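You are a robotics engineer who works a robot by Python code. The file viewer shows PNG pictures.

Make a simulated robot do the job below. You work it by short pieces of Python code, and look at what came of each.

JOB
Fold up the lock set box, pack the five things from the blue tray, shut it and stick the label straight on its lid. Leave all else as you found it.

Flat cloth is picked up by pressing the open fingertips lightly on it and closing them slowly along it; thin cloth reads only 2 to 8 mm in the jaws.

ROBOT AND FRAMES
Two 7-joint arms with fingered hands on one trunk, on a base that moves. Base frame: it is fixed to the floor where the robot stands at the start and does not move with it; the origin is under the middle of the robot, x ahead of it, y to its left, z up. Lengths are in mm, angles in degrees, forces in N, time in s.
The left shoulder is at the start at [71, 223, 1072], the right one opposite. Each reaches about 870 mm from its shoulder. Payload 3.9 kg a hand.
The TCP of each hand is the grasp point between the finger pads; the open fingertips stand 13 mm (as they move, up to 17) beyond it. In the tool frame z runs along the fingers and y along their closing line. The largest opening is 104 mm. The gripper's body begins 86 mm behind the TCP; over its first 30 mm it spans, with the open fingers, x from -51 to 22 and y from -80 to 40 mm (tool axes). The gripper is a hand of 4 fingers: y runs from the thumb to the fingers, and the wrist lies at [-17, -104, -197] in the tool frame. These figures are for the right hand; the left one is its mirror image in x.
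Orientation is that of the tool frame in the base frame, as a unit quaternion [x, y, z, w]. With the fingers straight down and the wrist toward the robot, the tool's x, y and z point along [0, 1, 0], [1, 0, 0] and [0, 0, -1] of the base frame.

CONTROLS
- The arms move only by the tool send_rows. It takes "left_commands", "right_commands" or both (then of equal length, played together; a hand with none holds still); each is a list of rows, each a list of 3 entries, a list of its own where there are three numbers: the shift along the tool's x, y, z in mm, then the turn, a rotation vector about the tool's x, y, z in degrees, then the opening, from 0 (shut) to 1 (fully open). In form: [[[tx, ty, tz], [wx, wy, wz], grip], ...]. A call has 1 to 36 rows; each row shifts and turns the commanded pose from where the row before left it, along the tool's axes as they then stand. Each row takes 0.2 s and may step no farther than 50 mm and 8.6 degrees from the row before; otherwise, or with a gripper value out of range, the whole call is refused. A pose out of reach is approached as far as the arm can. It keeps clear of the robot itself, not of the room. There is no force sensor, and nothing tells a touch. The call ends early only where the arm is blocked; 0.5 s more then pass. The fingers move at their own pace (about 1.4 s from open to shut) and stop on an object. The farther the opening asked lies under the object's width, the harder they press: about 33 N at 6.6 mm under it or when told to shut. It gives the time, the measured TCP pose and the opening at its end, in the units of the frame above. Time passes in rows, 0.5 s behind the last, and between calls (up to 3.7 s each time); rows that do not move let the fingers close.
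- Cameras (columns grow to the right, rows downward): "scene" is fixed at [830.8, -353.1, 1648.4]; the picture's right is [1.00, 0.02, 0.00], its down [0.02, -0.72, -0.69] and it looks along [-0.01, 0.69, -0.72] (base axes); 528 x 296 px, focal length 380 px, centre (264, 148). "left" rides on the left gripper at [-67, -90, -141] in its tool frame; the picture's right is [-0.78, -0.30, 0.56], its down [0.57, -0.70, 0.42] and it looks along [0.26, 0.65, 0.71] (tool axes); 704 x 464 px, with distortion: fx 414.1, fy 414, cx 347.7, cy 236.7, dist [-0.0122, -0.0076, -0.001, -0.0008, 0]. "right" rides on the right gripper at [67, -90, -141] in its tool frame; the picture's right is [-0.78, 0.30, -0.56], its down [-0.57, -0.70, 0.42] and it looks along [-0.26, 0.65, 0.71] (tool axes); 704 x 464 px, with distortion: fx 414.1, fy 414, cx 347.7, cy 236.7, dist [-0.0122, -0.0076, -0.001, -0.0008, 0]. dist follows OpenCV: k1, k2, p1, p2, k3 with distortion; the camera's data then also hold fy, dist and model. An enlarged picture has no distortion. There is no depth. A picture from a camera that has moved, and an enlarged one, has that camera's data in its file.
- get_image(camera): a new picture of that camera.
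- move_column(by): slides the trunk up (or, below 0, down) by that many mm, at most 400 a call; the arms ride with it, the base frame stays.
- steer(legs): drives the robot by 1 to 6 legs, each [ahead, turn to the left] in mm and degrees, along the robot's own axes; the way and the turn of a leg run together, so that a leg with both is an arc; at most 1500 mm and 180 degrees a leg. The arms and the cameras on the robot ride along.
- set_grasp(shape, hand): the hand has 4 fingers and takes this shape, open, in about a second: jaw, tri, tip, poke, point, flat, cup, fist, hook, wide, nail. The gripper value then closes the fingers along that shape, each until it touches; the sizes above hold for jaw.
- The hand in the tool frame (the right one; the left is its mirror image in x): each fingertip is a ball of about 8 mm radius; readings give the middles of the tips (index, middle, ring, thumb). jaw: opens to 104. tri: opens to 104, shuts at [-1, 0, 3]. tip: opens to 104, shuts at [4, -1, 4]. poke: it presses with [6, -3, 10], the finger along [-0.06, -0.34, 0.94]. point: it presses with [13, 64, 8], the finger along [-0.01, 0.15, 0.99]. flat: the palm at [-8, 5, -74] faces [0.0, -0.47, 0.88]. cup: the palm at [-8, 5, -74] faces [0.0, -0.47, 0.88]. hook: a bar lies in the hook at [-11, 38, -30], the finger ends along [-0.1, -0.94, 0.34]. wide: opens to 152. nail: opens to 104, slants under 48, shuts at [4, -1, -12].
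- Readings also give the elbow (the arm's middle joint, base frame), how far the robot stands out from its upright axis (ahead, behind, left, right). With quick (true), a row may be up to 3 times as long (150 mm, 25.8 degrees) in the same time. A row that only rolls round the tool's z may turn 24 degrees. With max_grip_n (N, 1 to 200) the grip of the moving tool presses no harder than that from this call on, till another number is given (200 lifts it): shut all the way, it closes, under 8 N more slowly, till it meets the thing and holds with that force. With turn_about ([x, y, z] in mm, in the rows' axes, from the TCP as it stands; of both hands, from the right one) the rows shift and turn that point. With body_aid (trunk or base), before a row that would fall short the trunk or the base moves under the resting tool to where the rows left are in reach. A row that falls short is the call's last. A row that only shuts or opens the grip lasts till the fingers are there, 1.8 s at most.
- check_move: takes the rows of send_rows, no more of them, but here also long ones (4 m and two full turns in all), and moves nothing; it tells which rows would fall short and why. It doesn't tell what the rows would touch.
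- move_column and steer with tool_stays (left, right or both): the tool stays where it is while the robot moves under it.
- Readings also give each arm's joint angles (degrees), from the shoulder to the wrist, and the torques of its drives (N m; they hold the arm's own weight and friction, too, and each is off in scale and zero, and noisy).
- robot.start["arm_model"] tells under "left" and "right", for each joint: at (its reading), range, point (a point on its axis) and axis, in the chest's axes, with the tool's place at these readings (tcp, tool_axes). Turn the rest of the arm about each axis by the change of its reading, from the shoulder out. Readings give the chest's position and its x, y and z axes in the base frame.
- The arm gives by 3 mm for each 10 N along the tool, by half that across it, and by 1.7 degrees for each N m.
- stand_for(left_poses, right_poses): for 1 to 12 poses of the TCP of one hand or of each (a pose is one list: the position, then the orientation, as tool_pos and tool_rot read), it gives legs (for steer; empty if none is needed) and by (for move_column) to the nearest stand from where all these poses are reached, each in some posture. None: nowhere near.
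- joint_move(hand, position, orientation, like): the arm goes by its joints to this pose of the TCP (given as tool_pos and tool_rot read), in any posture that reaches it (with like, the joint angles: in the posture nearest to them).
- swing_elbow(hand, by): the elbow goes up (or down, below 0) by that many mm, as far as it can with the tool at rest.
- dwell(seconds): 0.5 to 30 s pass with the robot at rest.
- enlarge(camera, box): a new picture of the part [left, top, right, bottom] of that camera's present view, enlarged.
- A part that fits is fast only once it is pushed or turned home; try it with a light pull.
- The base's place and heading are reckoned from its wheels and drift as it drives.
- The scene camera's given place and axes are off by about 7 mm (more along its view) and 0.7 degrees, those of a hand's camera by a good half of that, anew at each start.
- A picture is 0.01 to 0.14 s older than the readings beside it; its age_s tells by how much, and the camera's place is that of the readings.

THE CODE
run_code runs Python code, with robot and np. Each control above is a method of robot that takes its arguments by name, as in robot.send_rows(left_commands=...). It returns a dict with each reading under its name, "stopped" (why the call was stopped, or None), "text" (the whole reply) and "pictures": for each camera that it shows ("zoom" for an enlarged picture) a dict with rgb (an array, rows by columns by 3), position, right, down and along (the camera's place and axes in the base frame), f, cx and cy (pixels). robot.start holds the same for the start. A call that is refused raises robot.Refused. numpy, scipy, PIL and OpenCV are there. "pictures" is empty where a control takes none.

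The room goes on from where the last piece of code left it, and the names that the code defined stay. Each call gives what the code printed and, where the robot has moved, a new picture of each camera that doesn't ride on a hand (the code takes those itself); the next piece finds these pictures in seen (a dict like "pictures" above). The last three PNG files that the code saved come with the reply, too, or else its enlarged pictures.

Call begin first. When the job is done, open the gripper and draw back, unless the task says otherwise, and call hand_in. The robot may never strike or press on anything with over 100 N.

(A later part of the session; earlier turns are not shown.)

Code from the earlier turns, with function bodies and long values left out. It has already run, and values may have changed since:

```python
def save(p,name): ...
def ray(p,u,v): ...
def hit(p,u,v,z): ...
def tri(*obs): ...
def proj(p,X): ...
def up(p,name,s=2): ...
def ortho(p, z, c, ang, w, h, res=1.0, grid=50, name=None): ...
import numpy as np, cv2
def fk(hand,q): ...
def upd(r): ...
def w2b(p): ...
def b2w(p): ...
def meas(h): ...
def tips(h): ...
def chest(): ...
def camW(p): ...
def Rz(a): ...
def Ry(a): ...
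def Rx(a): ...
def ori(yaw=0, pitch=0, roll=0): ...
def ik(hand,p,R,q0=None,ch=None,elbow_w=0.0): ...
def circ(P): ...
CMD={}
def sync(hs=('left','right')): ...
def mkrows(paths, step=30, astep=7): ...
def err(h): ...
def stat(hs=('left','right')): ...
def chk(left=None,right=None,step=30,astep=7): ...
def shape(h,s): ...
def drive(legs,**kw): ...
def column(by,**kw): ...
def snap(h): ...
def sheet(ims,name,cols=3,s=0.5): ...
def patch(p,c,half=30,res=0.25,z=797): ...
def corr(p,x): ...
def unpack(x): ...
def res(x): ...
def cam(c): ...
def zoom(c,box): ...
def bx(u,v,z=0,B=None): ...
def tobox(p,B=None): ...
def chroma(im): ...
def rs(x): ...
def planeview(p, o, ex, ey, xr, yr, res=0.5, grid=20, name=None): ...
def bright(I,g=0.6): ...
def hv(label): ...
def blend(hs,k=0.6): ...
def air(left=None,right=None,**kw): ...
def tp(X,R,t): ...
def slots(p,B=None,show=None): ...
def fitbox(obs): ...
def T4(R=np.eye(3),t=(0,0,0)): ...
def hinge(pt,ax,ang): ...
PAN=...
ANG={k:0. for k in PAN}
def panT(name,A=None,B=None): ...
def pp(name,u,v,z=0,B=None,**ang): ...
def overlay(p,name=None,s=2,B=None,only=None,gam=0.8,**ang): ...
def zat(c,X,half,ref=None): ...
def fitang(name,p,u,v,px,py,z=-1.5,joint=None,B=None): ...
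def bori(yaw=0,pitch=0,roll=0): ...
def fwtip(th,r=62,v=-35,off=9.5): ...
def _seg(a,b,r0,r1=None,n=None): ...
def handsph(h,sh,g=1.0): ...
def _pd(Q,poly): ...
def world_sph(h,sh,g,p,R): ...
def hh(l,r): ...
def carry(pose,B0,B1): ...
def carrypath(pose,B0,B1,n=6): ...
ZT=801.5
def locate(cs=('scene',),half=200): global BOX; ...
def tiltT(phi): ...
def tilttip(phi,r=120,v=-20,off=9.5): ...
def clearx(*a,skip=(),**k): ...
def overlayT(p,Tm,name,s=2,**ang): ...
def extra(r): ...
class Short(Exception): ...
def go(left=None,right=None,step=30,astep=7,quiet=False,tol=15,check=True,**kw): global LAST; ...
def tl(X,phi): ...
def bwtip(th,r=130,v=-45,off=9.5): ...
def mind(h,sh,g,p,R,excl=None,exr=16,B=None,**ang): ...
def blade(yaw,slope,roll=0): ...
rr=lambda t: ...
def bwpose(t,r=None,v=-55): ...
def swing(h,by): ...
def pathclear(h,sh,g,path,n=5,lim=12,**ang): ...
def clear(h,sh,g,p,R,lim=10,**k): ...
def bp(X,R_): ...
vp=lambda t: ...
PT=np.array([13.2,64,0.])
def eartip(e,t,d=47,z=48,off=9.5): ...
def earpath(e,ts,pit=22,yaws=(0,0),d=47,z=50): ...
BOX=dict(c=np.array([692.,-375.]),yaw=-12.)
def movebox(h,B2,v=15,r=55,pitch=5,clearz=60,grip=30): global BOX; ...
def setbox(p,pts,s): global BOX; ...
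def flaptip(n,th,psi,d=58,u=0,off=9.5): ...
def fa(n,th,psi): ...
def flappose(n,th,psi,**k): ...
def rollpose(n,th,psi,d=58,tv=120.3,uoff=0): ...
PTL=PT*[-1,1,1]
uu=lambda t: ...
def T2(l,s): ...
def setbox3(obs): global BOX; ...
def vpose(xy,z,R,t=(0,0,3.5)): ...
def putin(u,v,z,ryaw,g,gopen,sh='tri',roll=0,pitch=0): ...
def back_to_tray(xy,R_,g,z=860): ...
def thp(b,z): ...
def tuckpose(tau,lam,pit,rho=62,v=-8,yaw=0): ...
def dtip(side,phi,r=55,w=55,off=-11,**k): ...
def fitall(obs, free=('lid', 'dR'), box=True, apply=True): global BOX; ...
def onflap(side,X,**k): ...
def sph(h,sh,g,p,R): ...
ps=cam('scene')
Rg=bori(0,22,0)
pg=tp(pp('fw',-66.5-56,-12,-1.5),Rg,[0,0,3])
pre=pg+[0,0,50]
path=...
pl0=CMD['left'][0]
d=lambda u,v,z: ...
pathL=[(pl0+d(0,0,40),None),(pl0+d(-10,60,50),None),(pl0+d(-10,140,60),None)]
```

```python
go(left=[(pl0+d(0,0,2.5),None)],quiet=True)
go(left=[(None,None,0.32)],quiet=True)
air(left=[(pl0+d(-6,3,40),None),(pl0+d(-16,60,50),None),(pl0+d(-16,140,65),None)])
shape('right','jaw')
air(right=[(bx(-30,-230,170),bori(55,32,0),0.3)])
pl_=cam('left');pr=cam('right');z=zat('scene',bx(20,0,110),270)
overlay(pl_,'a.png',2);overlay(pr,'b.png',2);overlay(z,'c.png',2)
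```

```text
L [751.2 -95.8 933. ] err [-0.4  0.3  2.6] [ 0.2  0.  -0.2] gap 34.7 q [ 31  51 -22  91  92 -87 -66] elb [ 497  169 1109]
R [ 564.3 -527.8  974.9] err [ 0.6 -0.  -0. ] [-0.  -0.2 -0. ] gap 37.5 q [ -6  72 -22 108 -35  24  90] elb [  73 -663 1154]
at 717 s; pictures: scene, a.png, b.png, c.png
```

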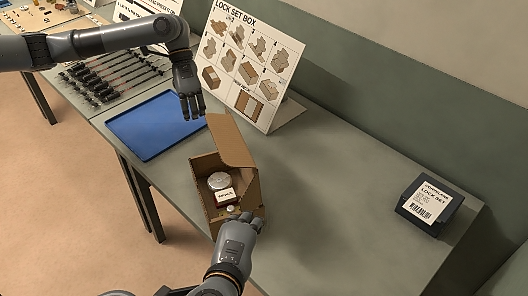

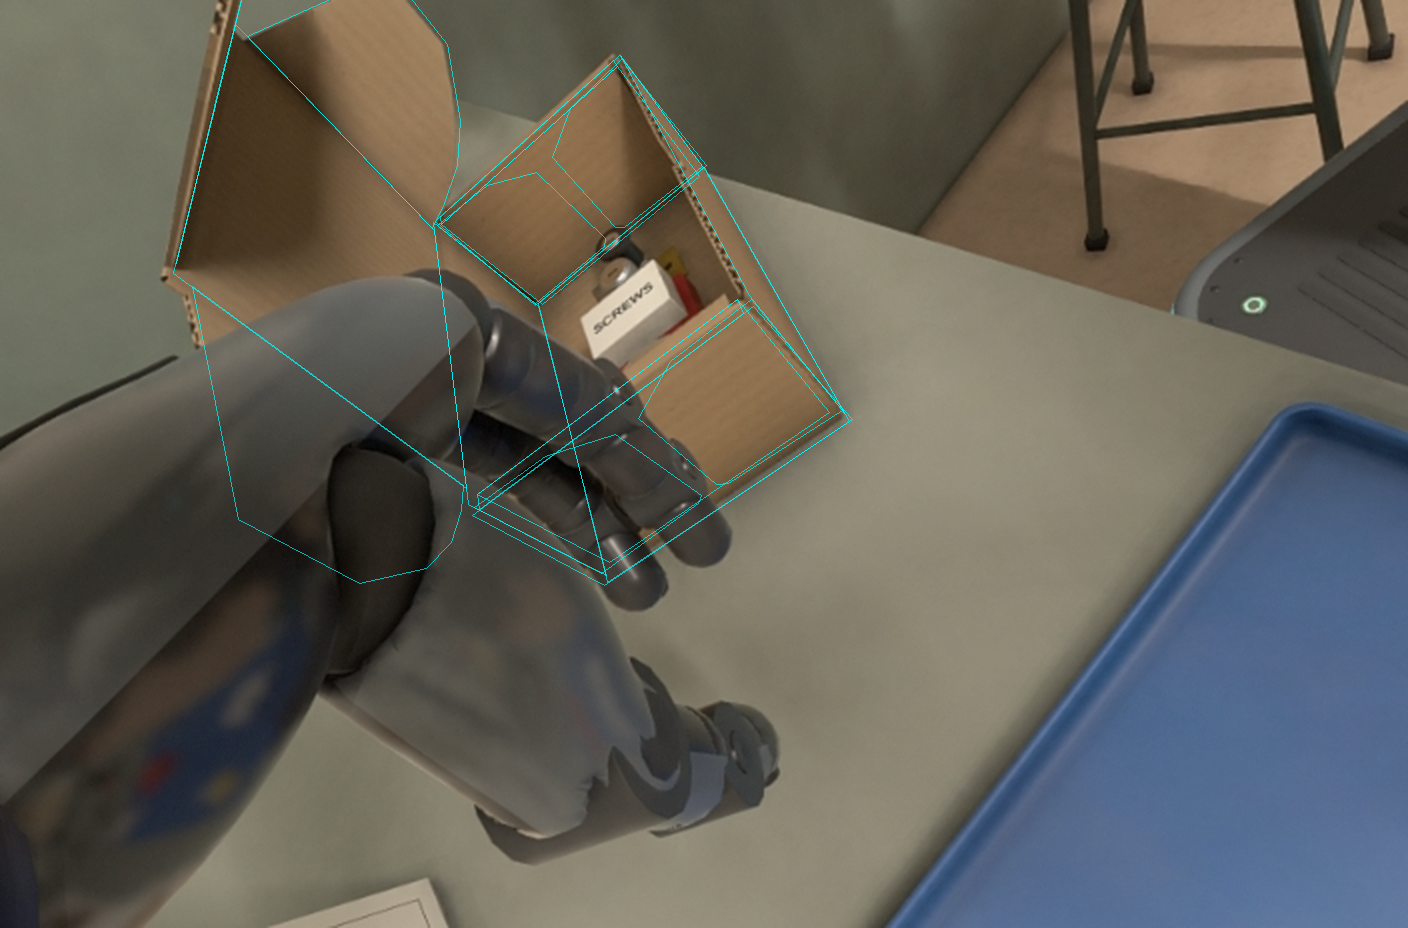

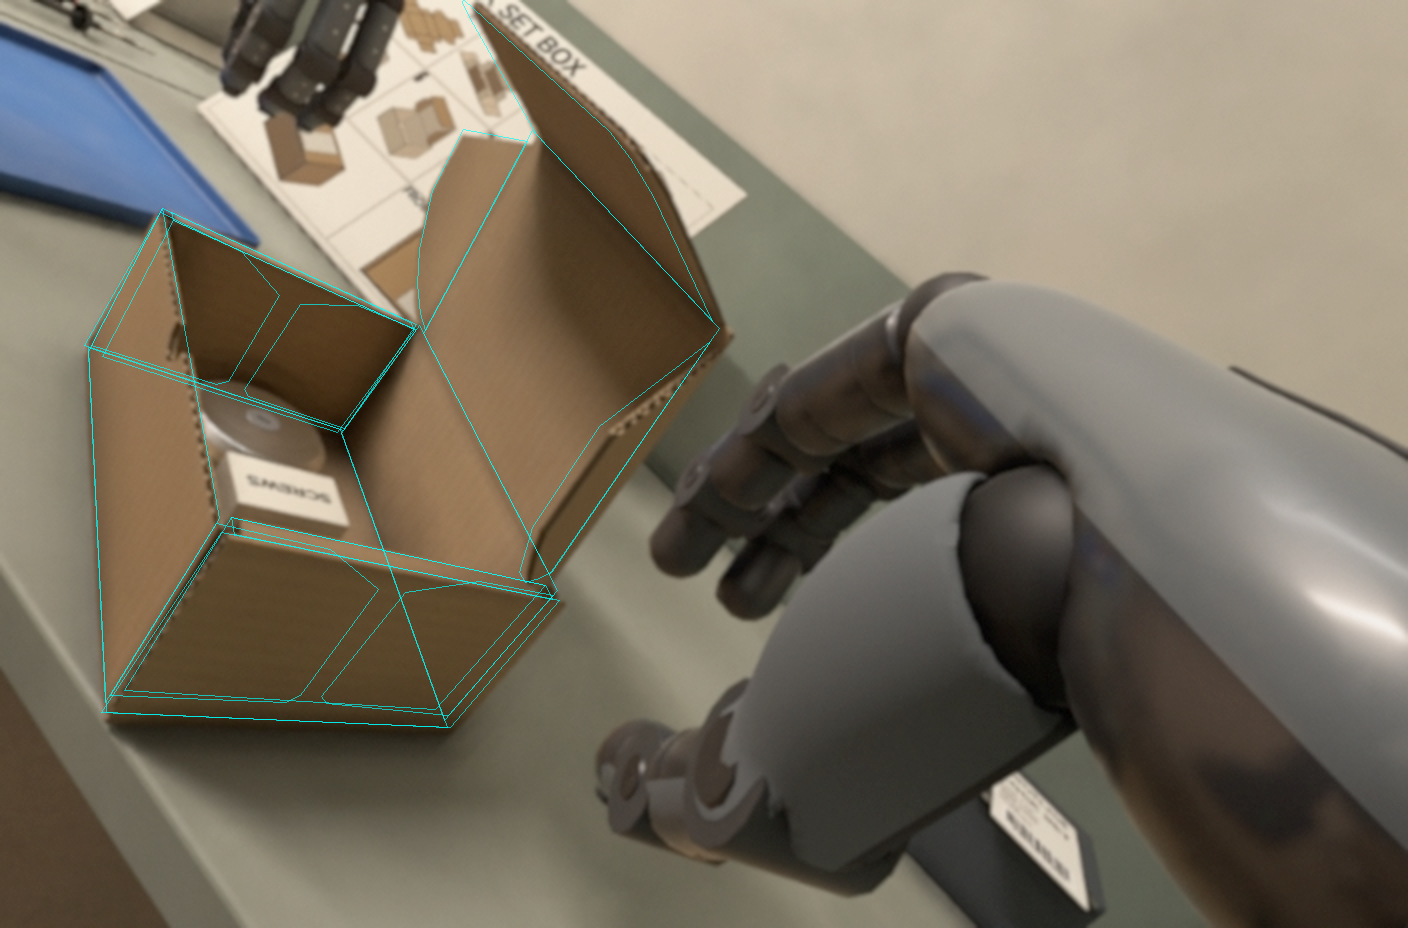

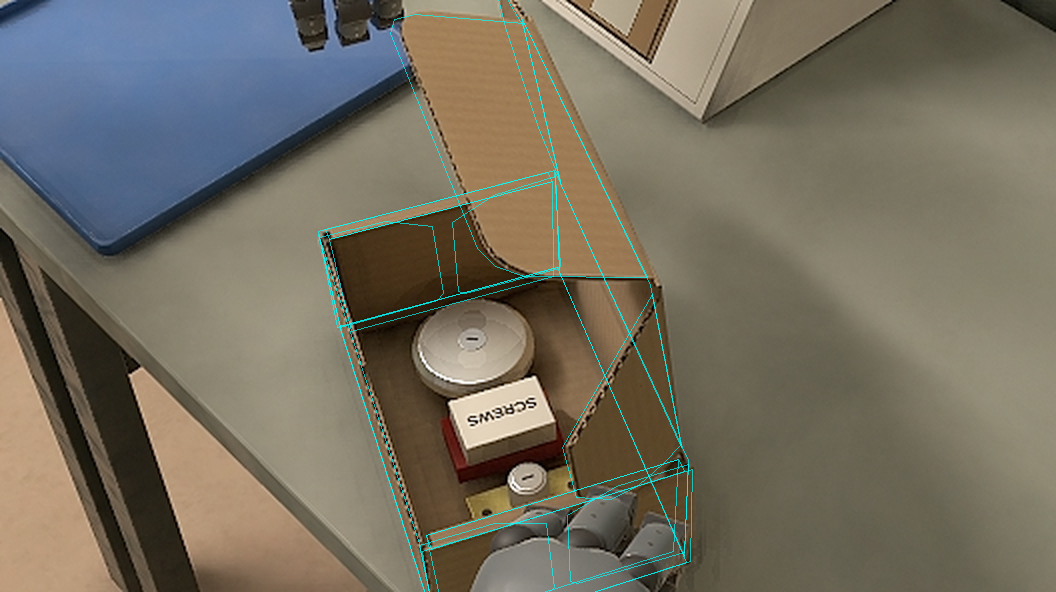

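```python
BOX=dict(c=BOX['c']+d(0,-2.5,0)[:2],yaw=BOX['yaw']);ANG.update(lid=7)
Rg=bori(0,22,0);pg=tp(pp('fw',-66.5-56,-20,-1.5),Rg,[0,0,3]);pre=pg+[0,0,50]
air(right=[(bx(-85,-130,165),bori(20,25,0)),(pre+d(-8,0,10),Rg),(pre,Rg)],quiet=True)
air(right=[(pg,Rg)],step=15)
go(right=[(None,None,0)],max_grip_n=30,quiet=True)
go(right=[(CMD['right'][0]+[0,0,-3],None)])
prF=CMD['right']
RdL=bori(-72,30,-10)
shape('left','point')
st_=tp(dtip('L',-17,66,61),RdL,PTL)
path=[(bx(20,262,135),bori(-75,15,-5),0.0),(st_+d(6,48,15),RdL),(st_+d(6,20,5),RdL),(st_,RdL)]
print(pathclear('left','point',0.0,path,lim=25));print(chk(left=path))
```

```text
R [ 609.  -322.3  863.2] err [-2.4 -0.2  1. ] [0.  0.2 0.2] gap 30.0 q [ 26  31 -77 108 -27 -83  94] elb [ 251 -553 1024]
R [ 610.6 -322.2  861.4] err [0.7 0.1 1.6] [-0.1  0.1  0.3] gap 0.0 q [ 27  32 -77 108 -27 -83  95] elb [ 254 -552 1028]
['ok', 'index-dL:19', 'index-dL:23', 'thumb-dL:11 index-dL:16']
left hand would fall short: row 6 (row 6: the arm is stretched; short by 10.0 mm and 2.0 degrees; another posture of the arm reaches the last pose; with body_aid the robot looks for a place from which the rows are in reach)
left fingertips at the last pose, as now bent (base frame): [[734.0, 440.0, 956.0], [696.0, 523.0, 961.0], [707.0, 539.0, 958.0], [704.0, 466.0, 964.0]]
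at 726 s; pictures: scene
```

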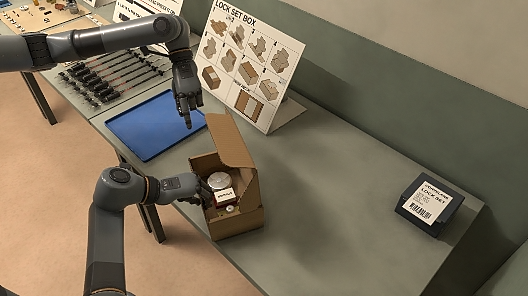

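```python
print(tobox(tips('left')[0]).round(), tobox(dtip('L',-17,66,61)).round())
Rv=bori(-72,18,-5)
path=[(tp(bx(-10,200,200),Rv,PTL),Rv,0.0),(tp(bx(50,180,222),Rv,PTL),Rv),(tp(bx(92,160,215),Rv,PTL),Rv),(st_+d(4,3,20),RdL),(st_,RdL)]
print(pathclear('left','point',0.0,path,lim=25));print(chk(left=path))
```

```text
[-42. 178. 128.] [ 87. 153. 151.]
['ok', 'ok', 'ok', 'thumb-dL:17 index-dL:22', 'thumb-dL:11 index-dL:16']
every row is in reach
left fingertips at the last pose, as now bent (base frame): [[734.0, 440.0, 955.0], [696.0, 523.0, 961.0], [707.0, 539.0, 958.0], [704.0, 467.0, 963.0]]
at 726 s; pictures: scene
```

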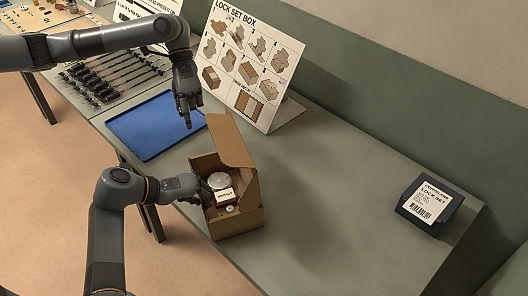

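```python
air(left=path)
seq=[(0,7,60),(12,11,60),(28,13,59),(45,13,58),(60,12,57)]
go(left=[(tp(dtip('L',ph,64,w,off=-12,lid=l),RdL,PTL),RdL) for ph,l,w in seq],step=7)
pl_=cam('left');z=zat('scene',bx(20,0,130),290);pr=cam('right')
overlay(pl_,'a.png',1.5,dL=60,lid=12);overlay(z,'b.png',2,dL=60,lid=12);overlay(pr,'c.png',1.5,dL=60,lid=12)
```

```text
L [ 835.7 -173.6  922.2] err [-1.3 -1.   0.2] [-0.3  0.2 -0.1] gap 0.0 q [ 49  31 -12  40 103 -86 -78] elb [ 553   51 1121]
L [ 761.7 -159.2  905.1] err [ 0.9 -0.4 -2.9] [-0.1  0.1  0.3] gap 0.0 q [ 27  38 -12  74 107 -78 -68] elb [ 483  135 1061]
at 732 s; pictures: scene, a.png, b.png, c.png
```

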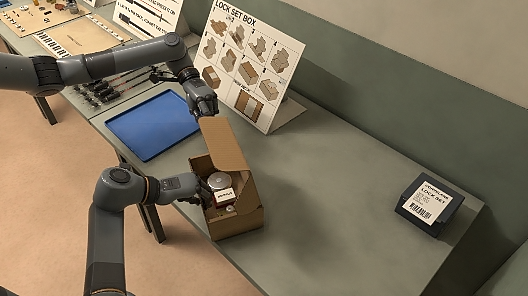

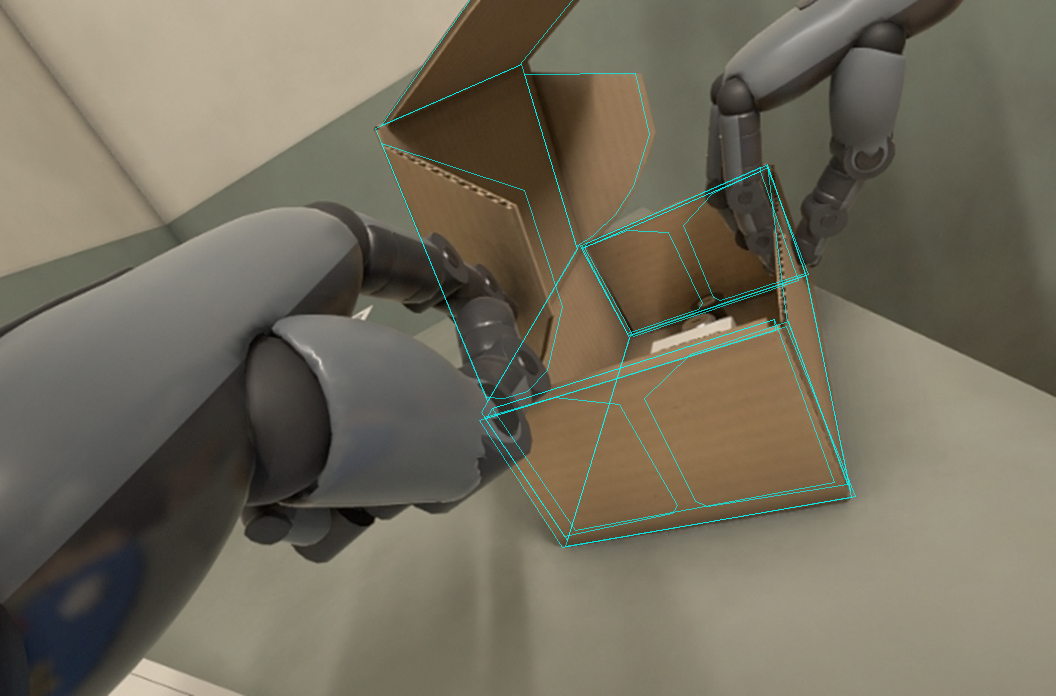

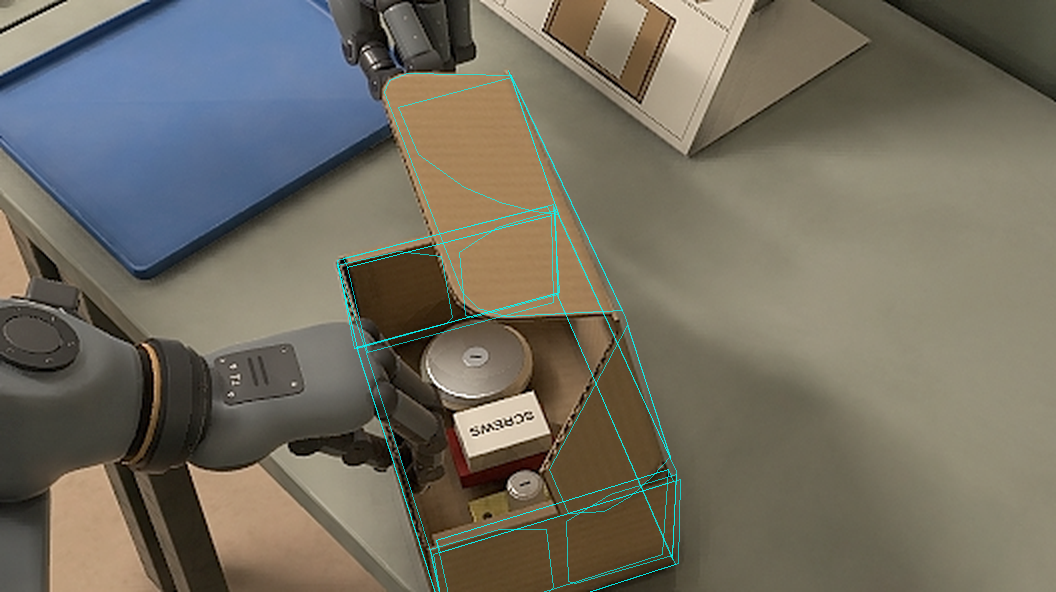

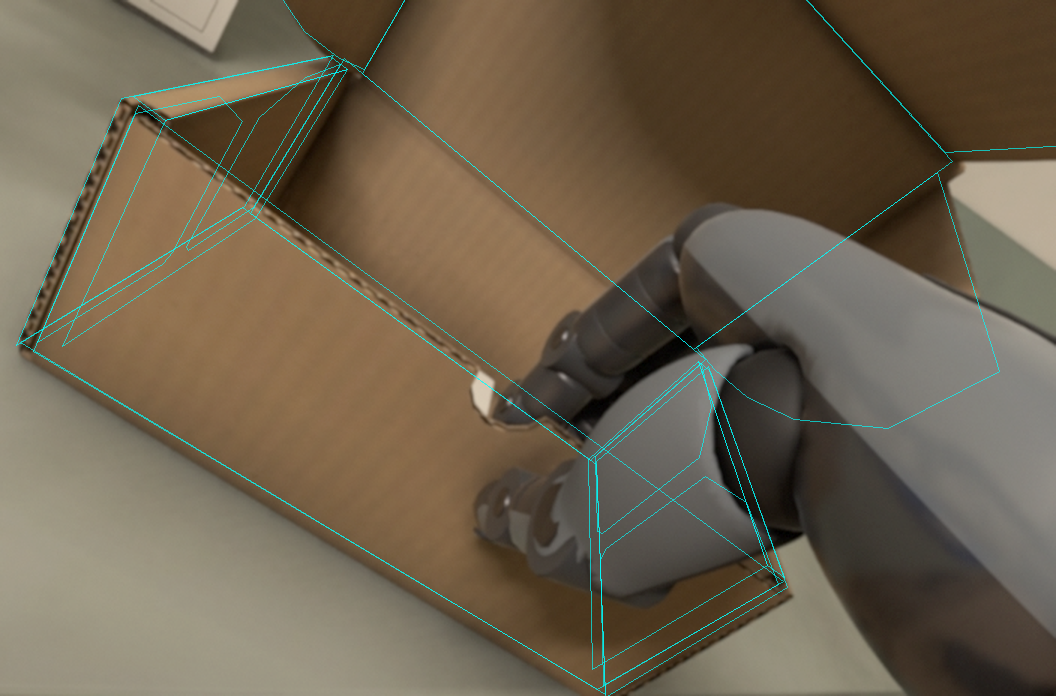

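```python
seq=[(72,11,56),(84,10,55),(94,9,54)]
go(left=[(tp(dtip('L',ph,64,w,off=-11,lid=l),RdL,PTL),RdL) for ph,l,w in seq],step=7)
pl_=cam('left');z=zat('scene',bx(20,0,130),290);pr=cam('right')
overlay(pl_,'a.png',1.5,dL=90,lid=10);overlay(z,'b.png',2,dL=90,lid=10);overlay(pr,'c.png',1.5,dL=90,lid=10)
print(tobox(tips('left')[0]).round(1))
```

```text
L [ 743.4 -182.   907.3] err [ 2.3  3.  -2.1] [-0.1  0.   0.1] gap 96.2 q [ 24  38 -14  80 106 -75 -64] elb [ 475  133 1056]
[  5.1 107.8 135.7]
at 734 s; pictures: scene, a.png, b.png, c.png
```

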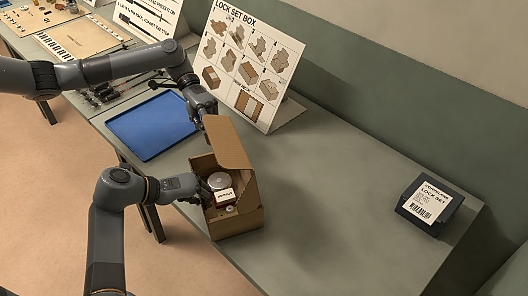

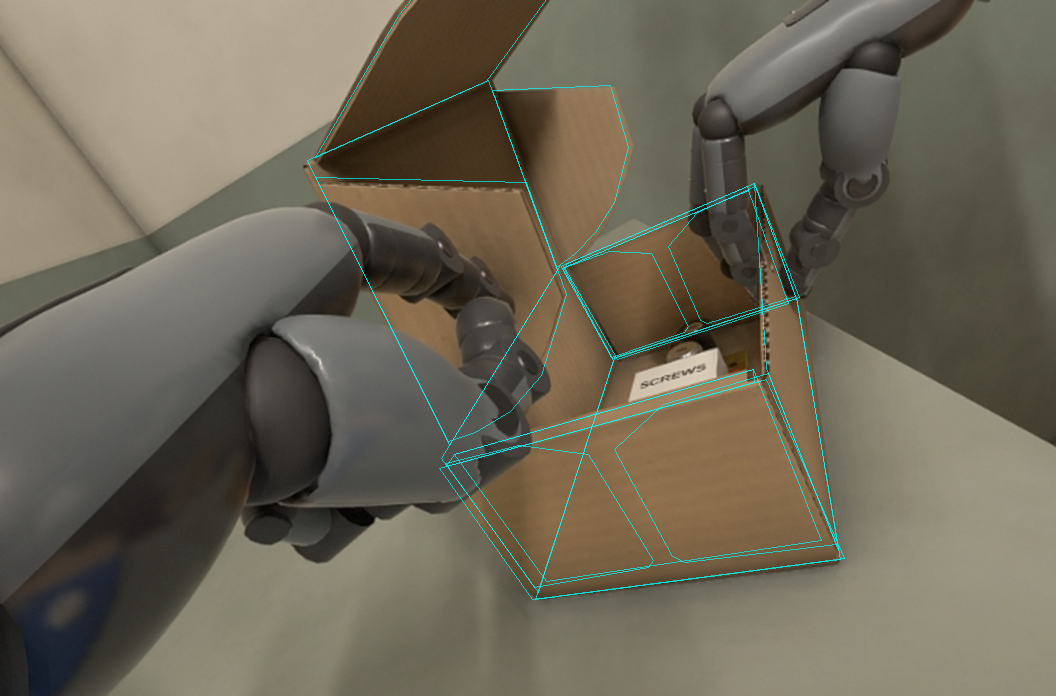

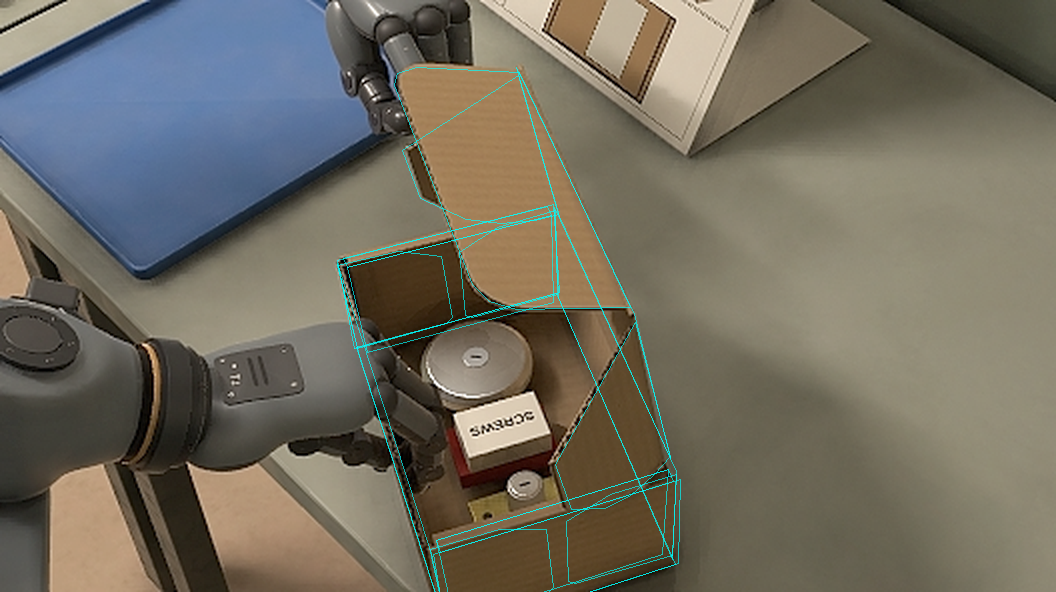

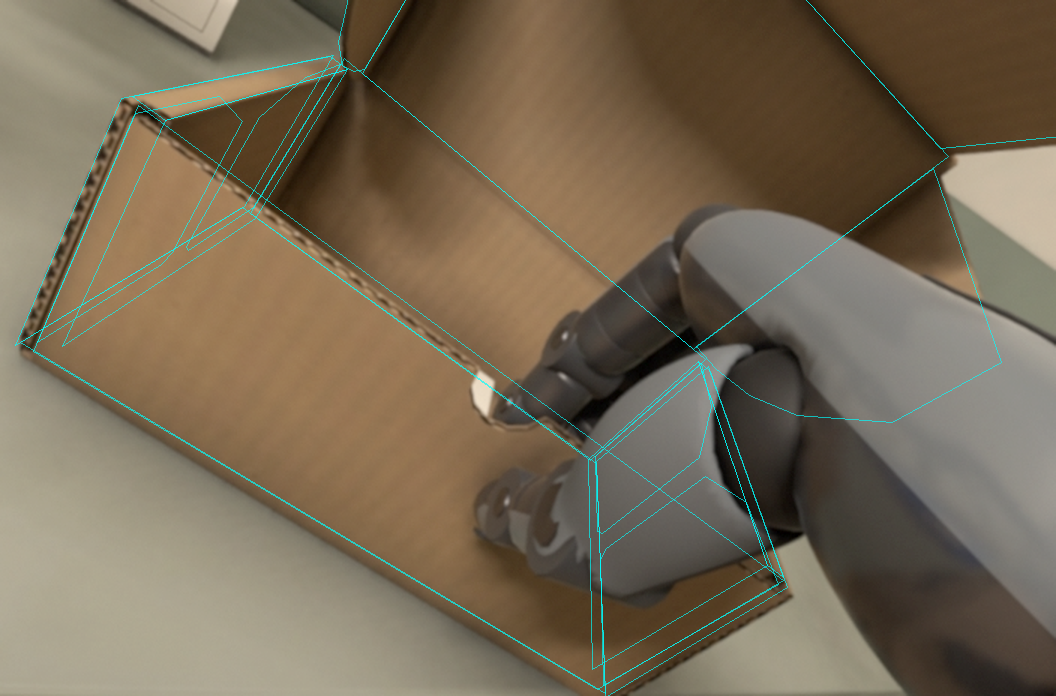

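```python
seq=[(80,9,55),(65,8,56),(50,8,57),(40,8,57)]
go(left=[(tp(dtip('L',ph,64,w,off=-13,lid=l),RdL,PTL),RdL) for ph,l,w in seq],step=8,quiet=True)
air(left=[(CMD['left'][0]+d(-30,45,25),None)])
ANG.update(dL=54,lid=8)
B2=dict(c=BOX['c']+[24,-4],yaw=BOX['yaw']+2)
P0=(prF[0]+[0,0,3.5],prF[1])
go(right=[P0],quiet=True)
go(right=carrypath(P0,BOX,B2,3),step=8,astep=3)
go(right=[(None,None,0.3)],quiet=True)
BOX=dict(B2)
air(right=[(CMD['right'][0]+d(-6,0,48),None)],quiet=True)
air(right=[(bx(-100,-130,150),bori(20,25,0)),(bx(-40,-230,160),bori(60,32,0))])
shape('right','point')
pl_=cam('left');z=zat('scene',bx(20,0,130),290);pr=cam('right')
overlay(pl_,'a.png',2);overlay(z,'b.png',2);overlay(pr,'c.png',2)
```

```text
L [ 776.2 -100.1  936.3] err [ 1.   1.2 -2.4] [-0.  -0.1  0. ] gap 96.2 q [ 27  44  -8  72 111 -84 -69] elb [ 489  157 1084]
R [ 633.4 -328.6  864.3] err [-0.3  0.2  1. ] [ 0.1 -0.1 -0. ] gap 0.0 q [ 29  32 -76 106 -25 -79  94] elb [ 258 -554 1029]
R [ 582.2 -533.   964.3] err [-2.1  1.4 -0.6] [ 0.  -0.1  0.2] gap 33.2 q [  3  70 -27  99 -35  34  88] elb [ 102 -662 1137]
at 746 s; pictures: scene, a.png, b.png, c.png
```

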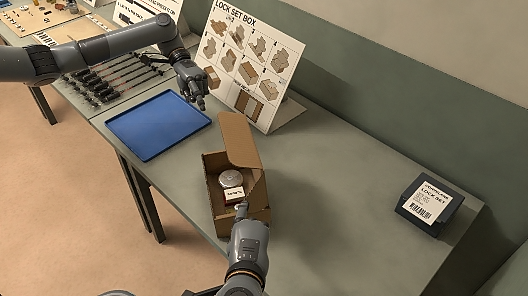

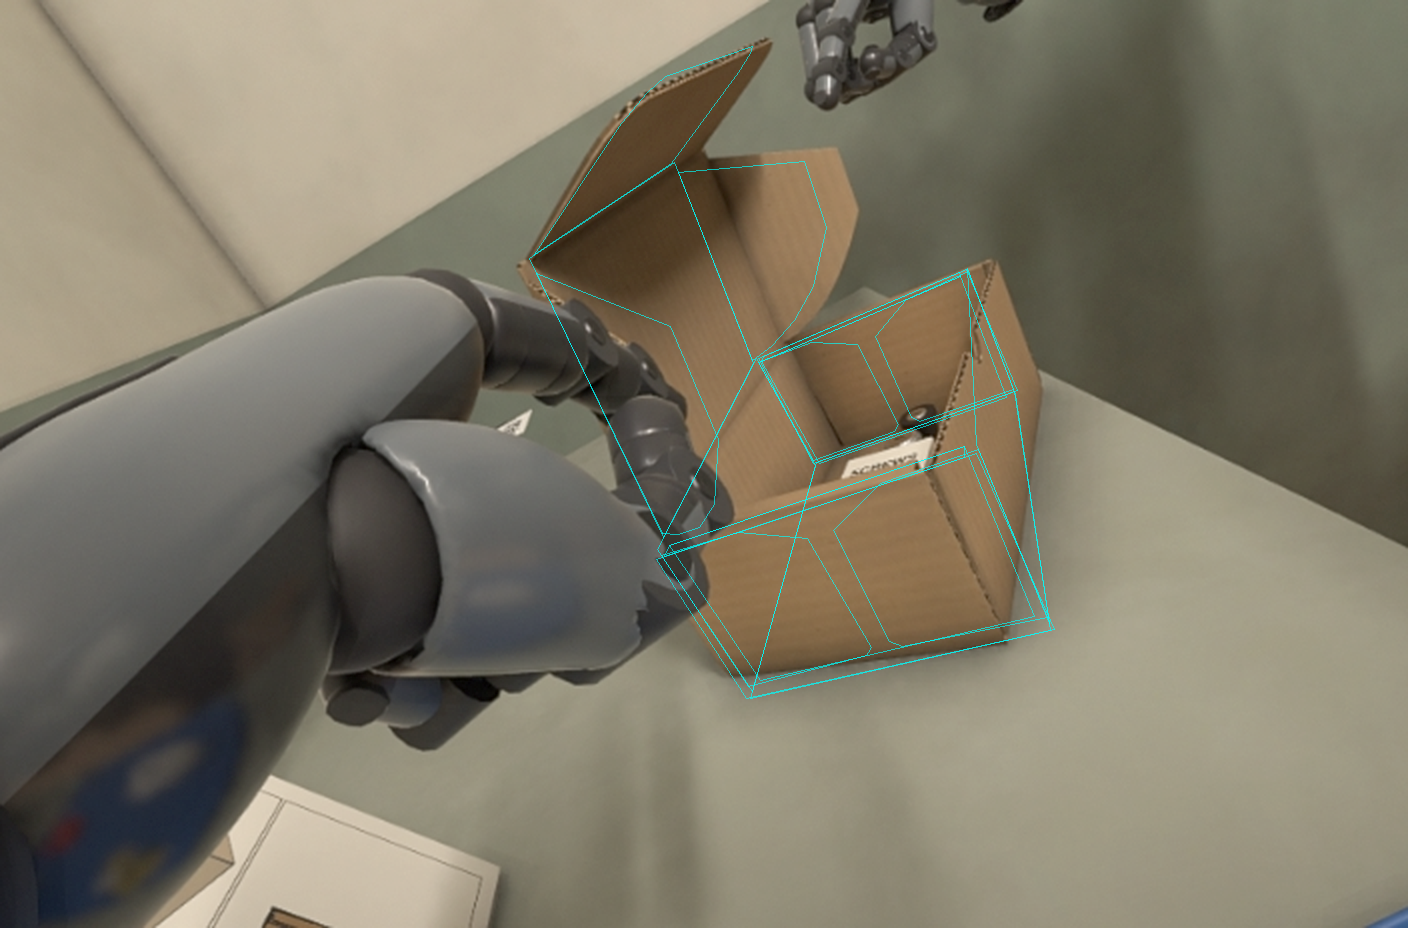

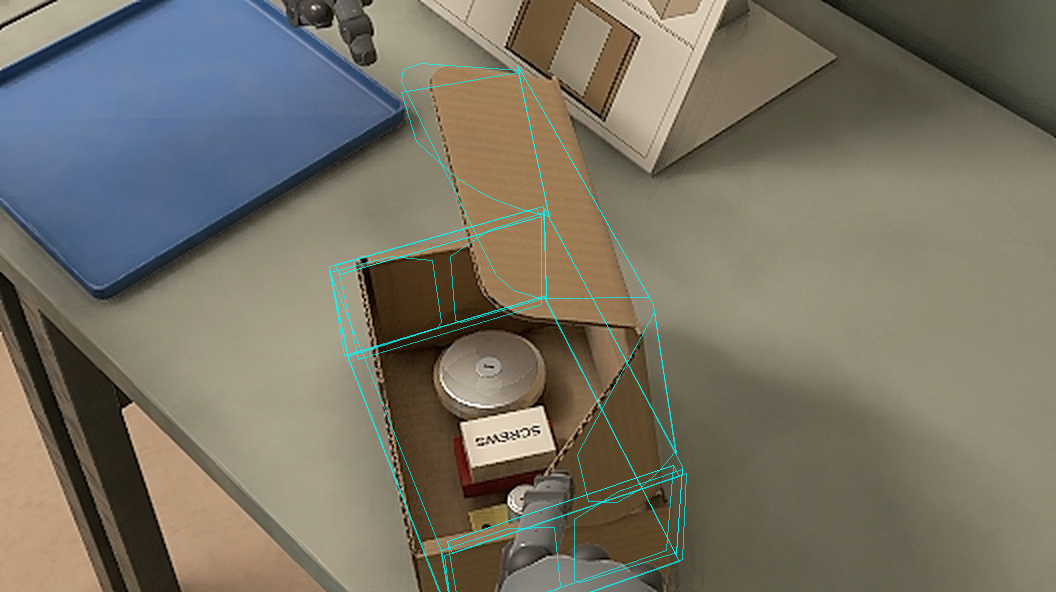

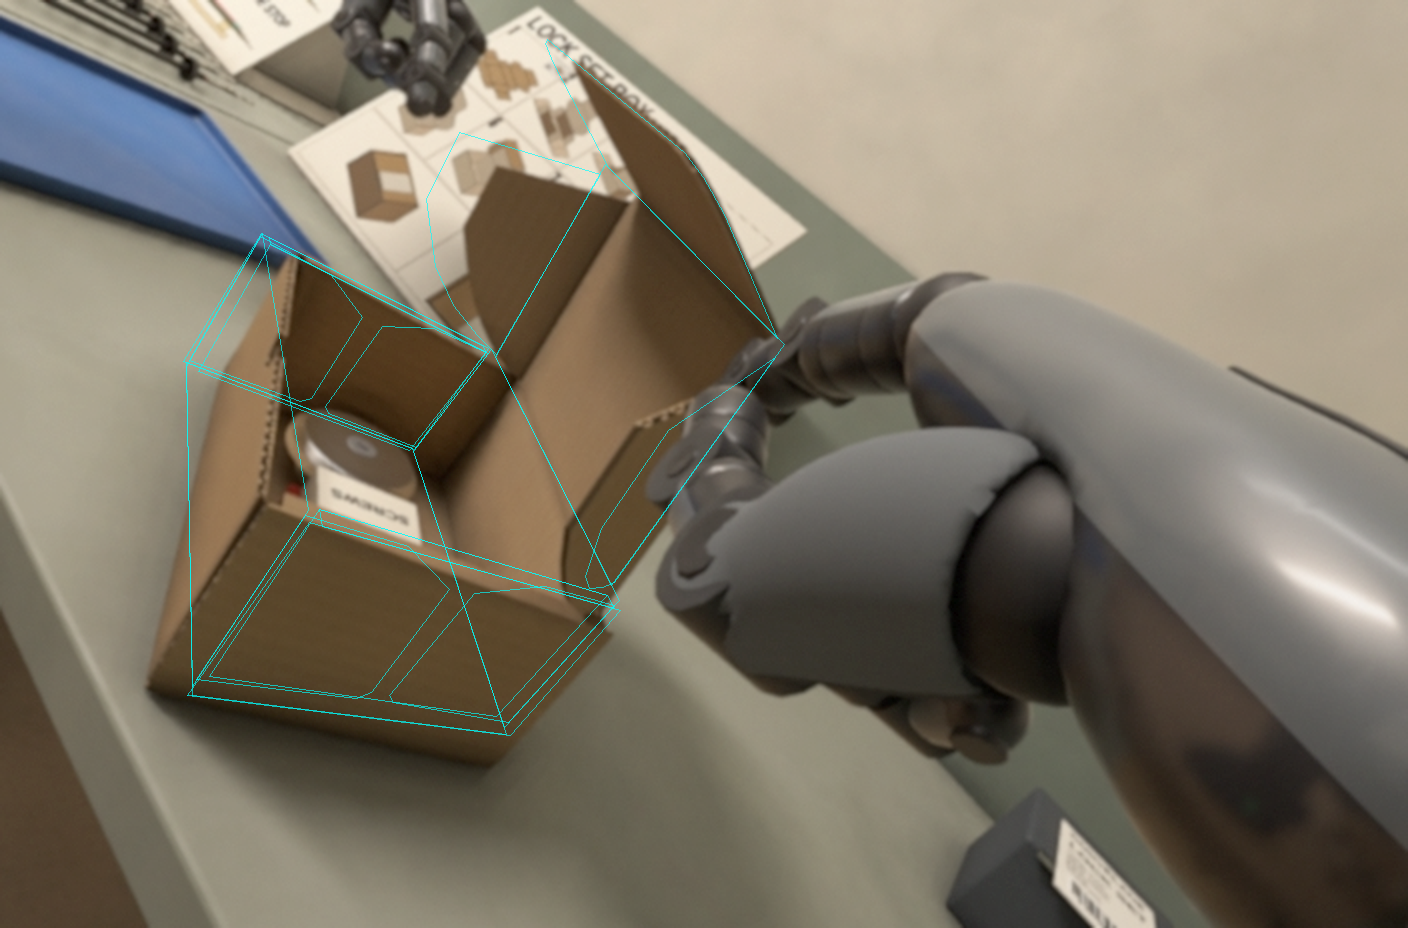

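```python
obs=[(pr,2,None,(-68,-111.5,-3),(148,688)),(pr,2,None,(68,-111.5,-3),(487,766)),(pr,2,None,(68,-111.5,82),(611,633)),(pr,2,None,(-67,108,83),(288,255)),
(pr,2,'dR',(248,-172,-1.5),(637,425)),(pr,2,'dL',(248,172,-1.5),(498,168)),(pr,2,'lid',(278,97,0),(637,198)),
(pl_,2,None,(-68,111.5,-3),(1007,643)),(pl_,2,None,(-67,-108,83),(992,262)),(pl_,2,None,(-67,110,83),(925,472)),(pl_,2,'dR',(248,-172,-1.5),(835,150)),(pl_,2,'lid',(278,97,-1.5),(519,265)),(pl_,2,'lid',(278,-97,0),(705,153)),
(z,2,'lid',(278,-97,-1.5),(640,330)),(z,2,None,(-67,110,83),(358,258)),(z,2,None,(-67,-110,83),(415,555)),(z,2,'lid',(278,97,-1.5),(555,76))]
fitall(obs,('lid','dR','dL'))
overlay(pl_,'a.png',2);overlay(z,'b.png',2);overlay(pr,'c.png',2)
for c in ((-68,-111),(-68,111),(68,111)): print(bx(*c).round())
```

```text
{'c': array([ 705.1, -343.3]), 'yaw': np.float64(-29.9)} {'lid': np.float64(7.8), 'dR': np.float64(53.1), 'dL': np.float64(51.4)} [-3.5  0.4  2.   1.   0.5 -0.3  6.4 -3.   0.9 -1.3  0.8 -3.2 -1.4 -4.2  1.2  2.1 -2.5 -1.9 -1.7 -2.8 -1.2 -2.9 -0.6 -0.9 -1.7 -3.5  0.3  1.4  0.5 -1.6  2.1
  0.6 -1.2 -0. ]
[ 591. -406.  805.]
[ 702. -213.  805.]
[ 819. -281.  805.]
at 746 s; pictures: a.png, b.png, c.png
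```

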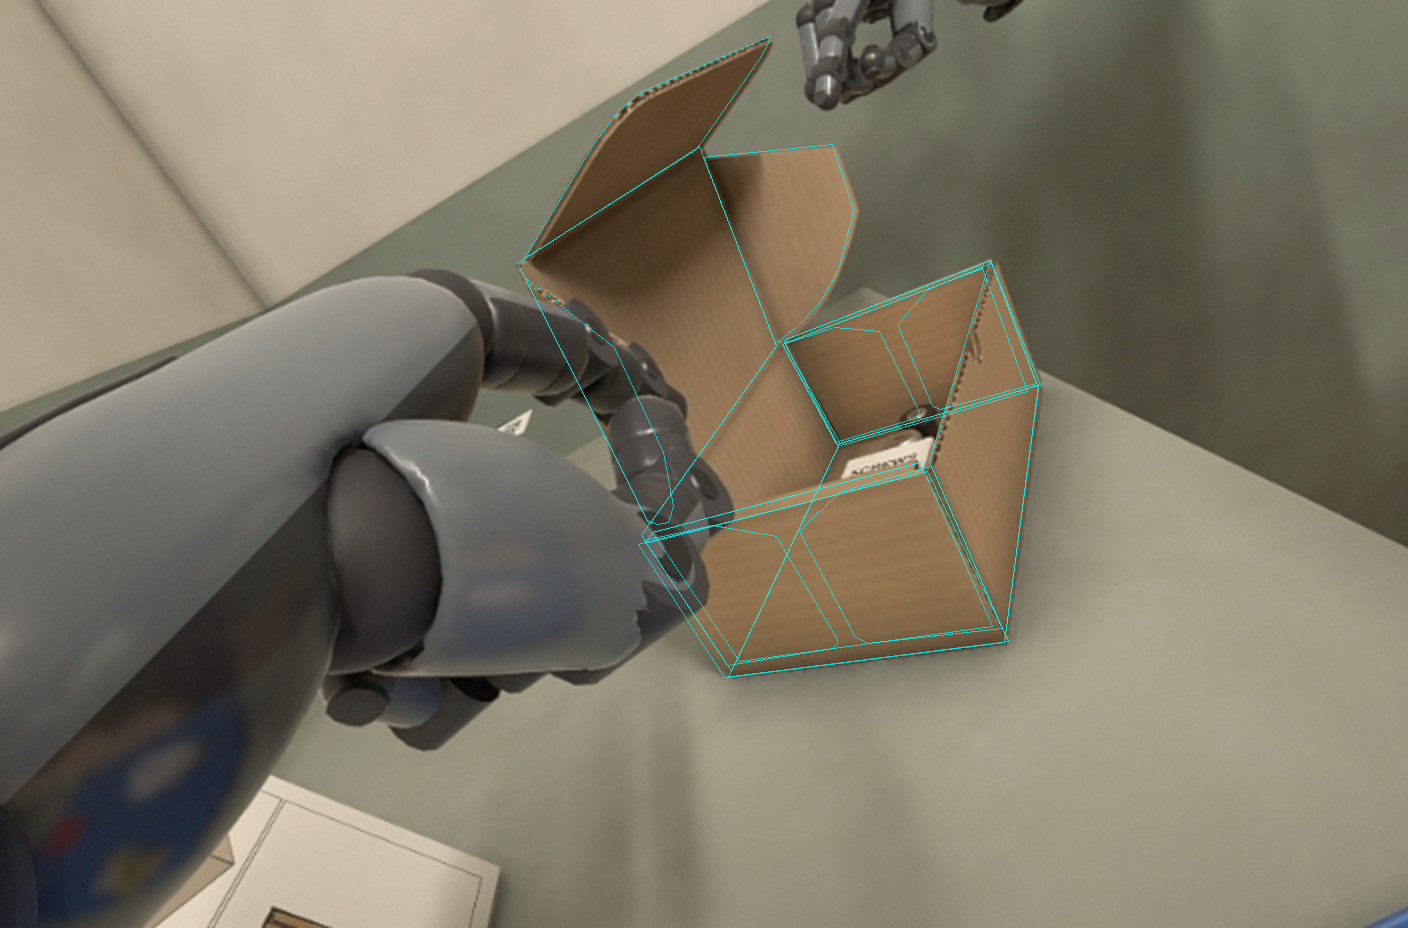

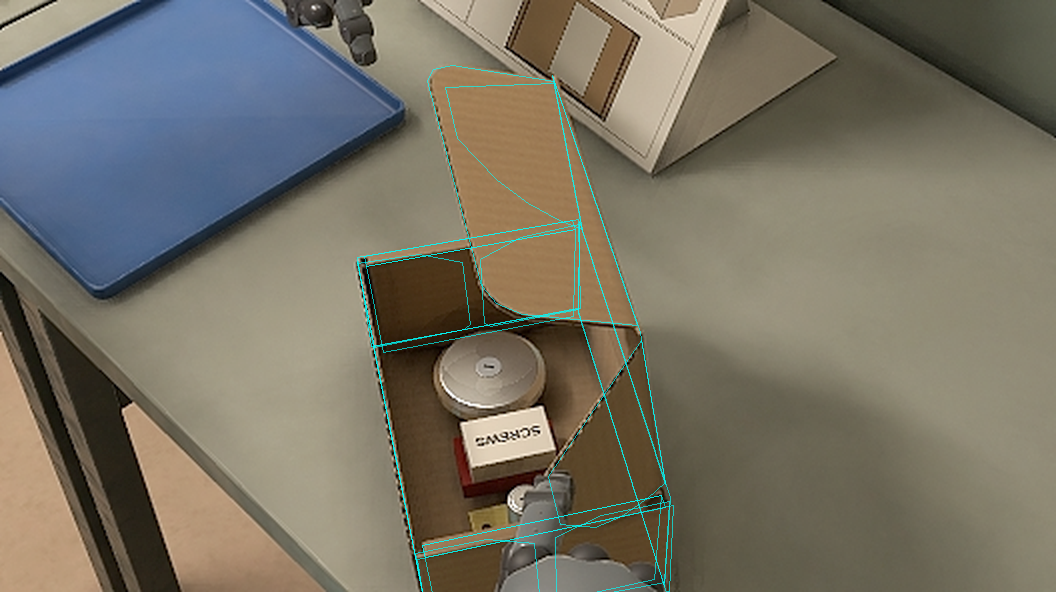

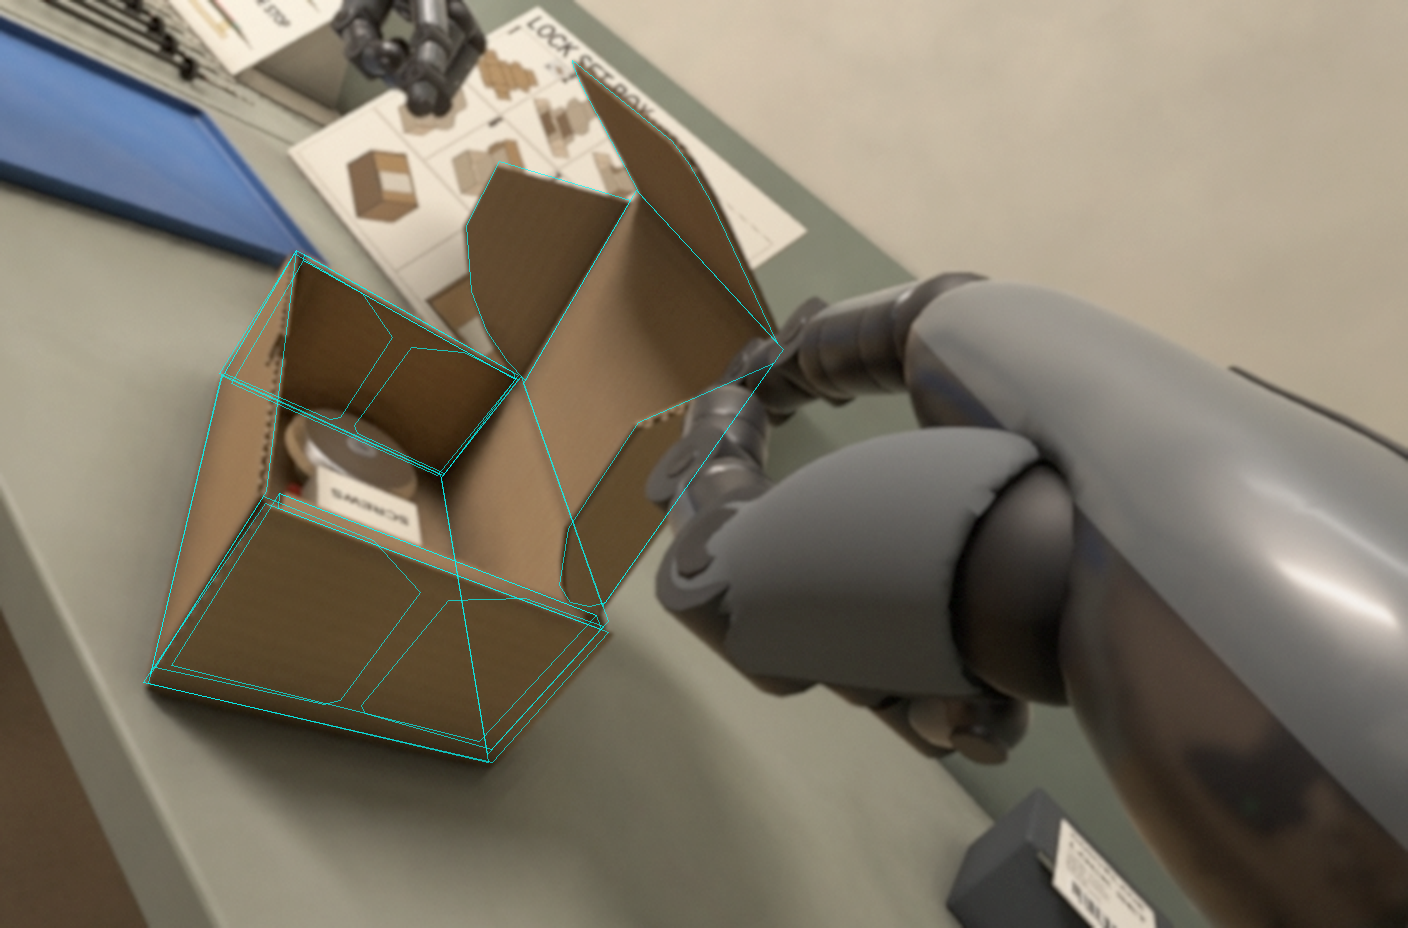

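```python
def cpose(side,R_,phi,l,r=92,w=42,off=-11):
    return (tp(dtip(side,phi,r,w,off=off,lid=l),R_,PTL if side=='L' else PT),R_)
for side,h,Rs_ in (('L','left',[(-68,35,-10),(-72,40,-10),(-75,45,0)]),('R','right',[(72,40,10),(78,45,0)])):
  for o in Rs_:
    R_=bori(*o);print(side,o)
    for phi,l in ((32,8),(55,8),(95,8),(95,30),(95,52)):
        p,_=cpose(side,R_,phi,l);k=ik(h,p,R_)
        print('  ',phi,l,clear(h,'point',0.0,p,R_,lim=18,lid=l,**{'d'+side:max(min(phi,91),52)}),k[0].round(),round(k[1],1),round((sph(h,'point',0,p,R_)@[1,0,0,1]).max()))
```

```text
L (-68, 35, -10)
   32 8 index-dL:14 [ 46.  31. -11.  46. 107. -86. -77.] 0.0 938
   55 8 index-dL:0 [ 40.  33. -12.  55. 108. -83. -73.] 0.0 920
   95 8 index-dL:-3 [ 35.  33. -12.  66. 108. -79. -69.] 0.0 896
   95 30 index-dL:-3 [ 29.  34. -12.  71. 108. -78. -70.] 0.0 871
   95 52 index-dL:-3 index-iL:17 index-tL:17 [ 26.  33. -12.  70. 108. -78. -74.] 0.0 857
L (-72, 40, -10)
   32 8 index-dL:14 [ 58.  24.   8.  21.  90. -96. -90.] 3.6 952
   55 8 index-dL:0 [ 47.  29.  -9.  40. 109. -90. -82.] 0.0 934
   95 8 index-dL:-3 [ 39.  30. -10.  55. 111. -85. -76.] 0.0 910
   95 30 index-dL:-3 [ 32.  31. -11.  61. 111. -84. -77.] 0.0 885
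   95 52 index-dL:-3 index-iL:17 index-tL:17 [ 30.  30. -11.  59. 111. -84. -82.] 0.0 871
L (-75, 45, 0)
   32 8 index-dL:14 [  57.   23.   12.   21.   90.  -97. -101.] 13.7 958
   55 8 index-dL:0 [  56.   22.   12.   21.   90.  -98. -101.] 1.8 941
   95 8 index-dL:-3 [ 42.  27.  -7.  47. 111. -89. -91.] 0.0 916
   95 30 index-dL:-3 [ 35.  28.  -8.  54. 112. -88. -91.] 0.0 892
   95 52 index-dL:-3 index-iL:17 index-tL:17 [ 33.  27.  -8.  51. 112. -88. -96.] 0.0 877
R (72, 40, 10)
   32 8 index-dR:14 [ 20.  59. -43.  80. -20.  43.  79.] 0.0 681
   55 8 index-dR:0 [ 17.  60. -43.  84. -21.  41.  79.] 0.0 673
   95 8 index-dR:-3 [ 17.  58. -44.  88. -22.  36.  79.] 0.0 674
   95 30 index-dR:-3 [ 11.  57. -42.  90. -23.  35.  76.] 0.0 649
   95 52 index-dR:-3 index-iR:17 index-tR:17 [  8.  53. -42.  87. -24.  37.  72.] 0.0 635
R (78, 45, 0)
   32 8 index-dR:14 [ 23.  55. -44.  73. -17.  51.  65.] 0.0 683
   55 8 index-dR:0 [ 21.  56. -45.  77. -16.  48.  63.] 0.0 675
   95 8 index-dR:-3 [ 18.  53. -42.  80. -22.  45.  66.] 0.0 676
   95 30 index-dR:-3 [ 13.  52. -41.  83. -23.  44.  63.] 0.0 652
   95 52 index-dR:-3 index-iR:17 index-tR:17 [ 10.  48. -40.  80. -25.  46.  60.] 0.0 637
at 746 s; pictures: none, as the robot has not moved
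```

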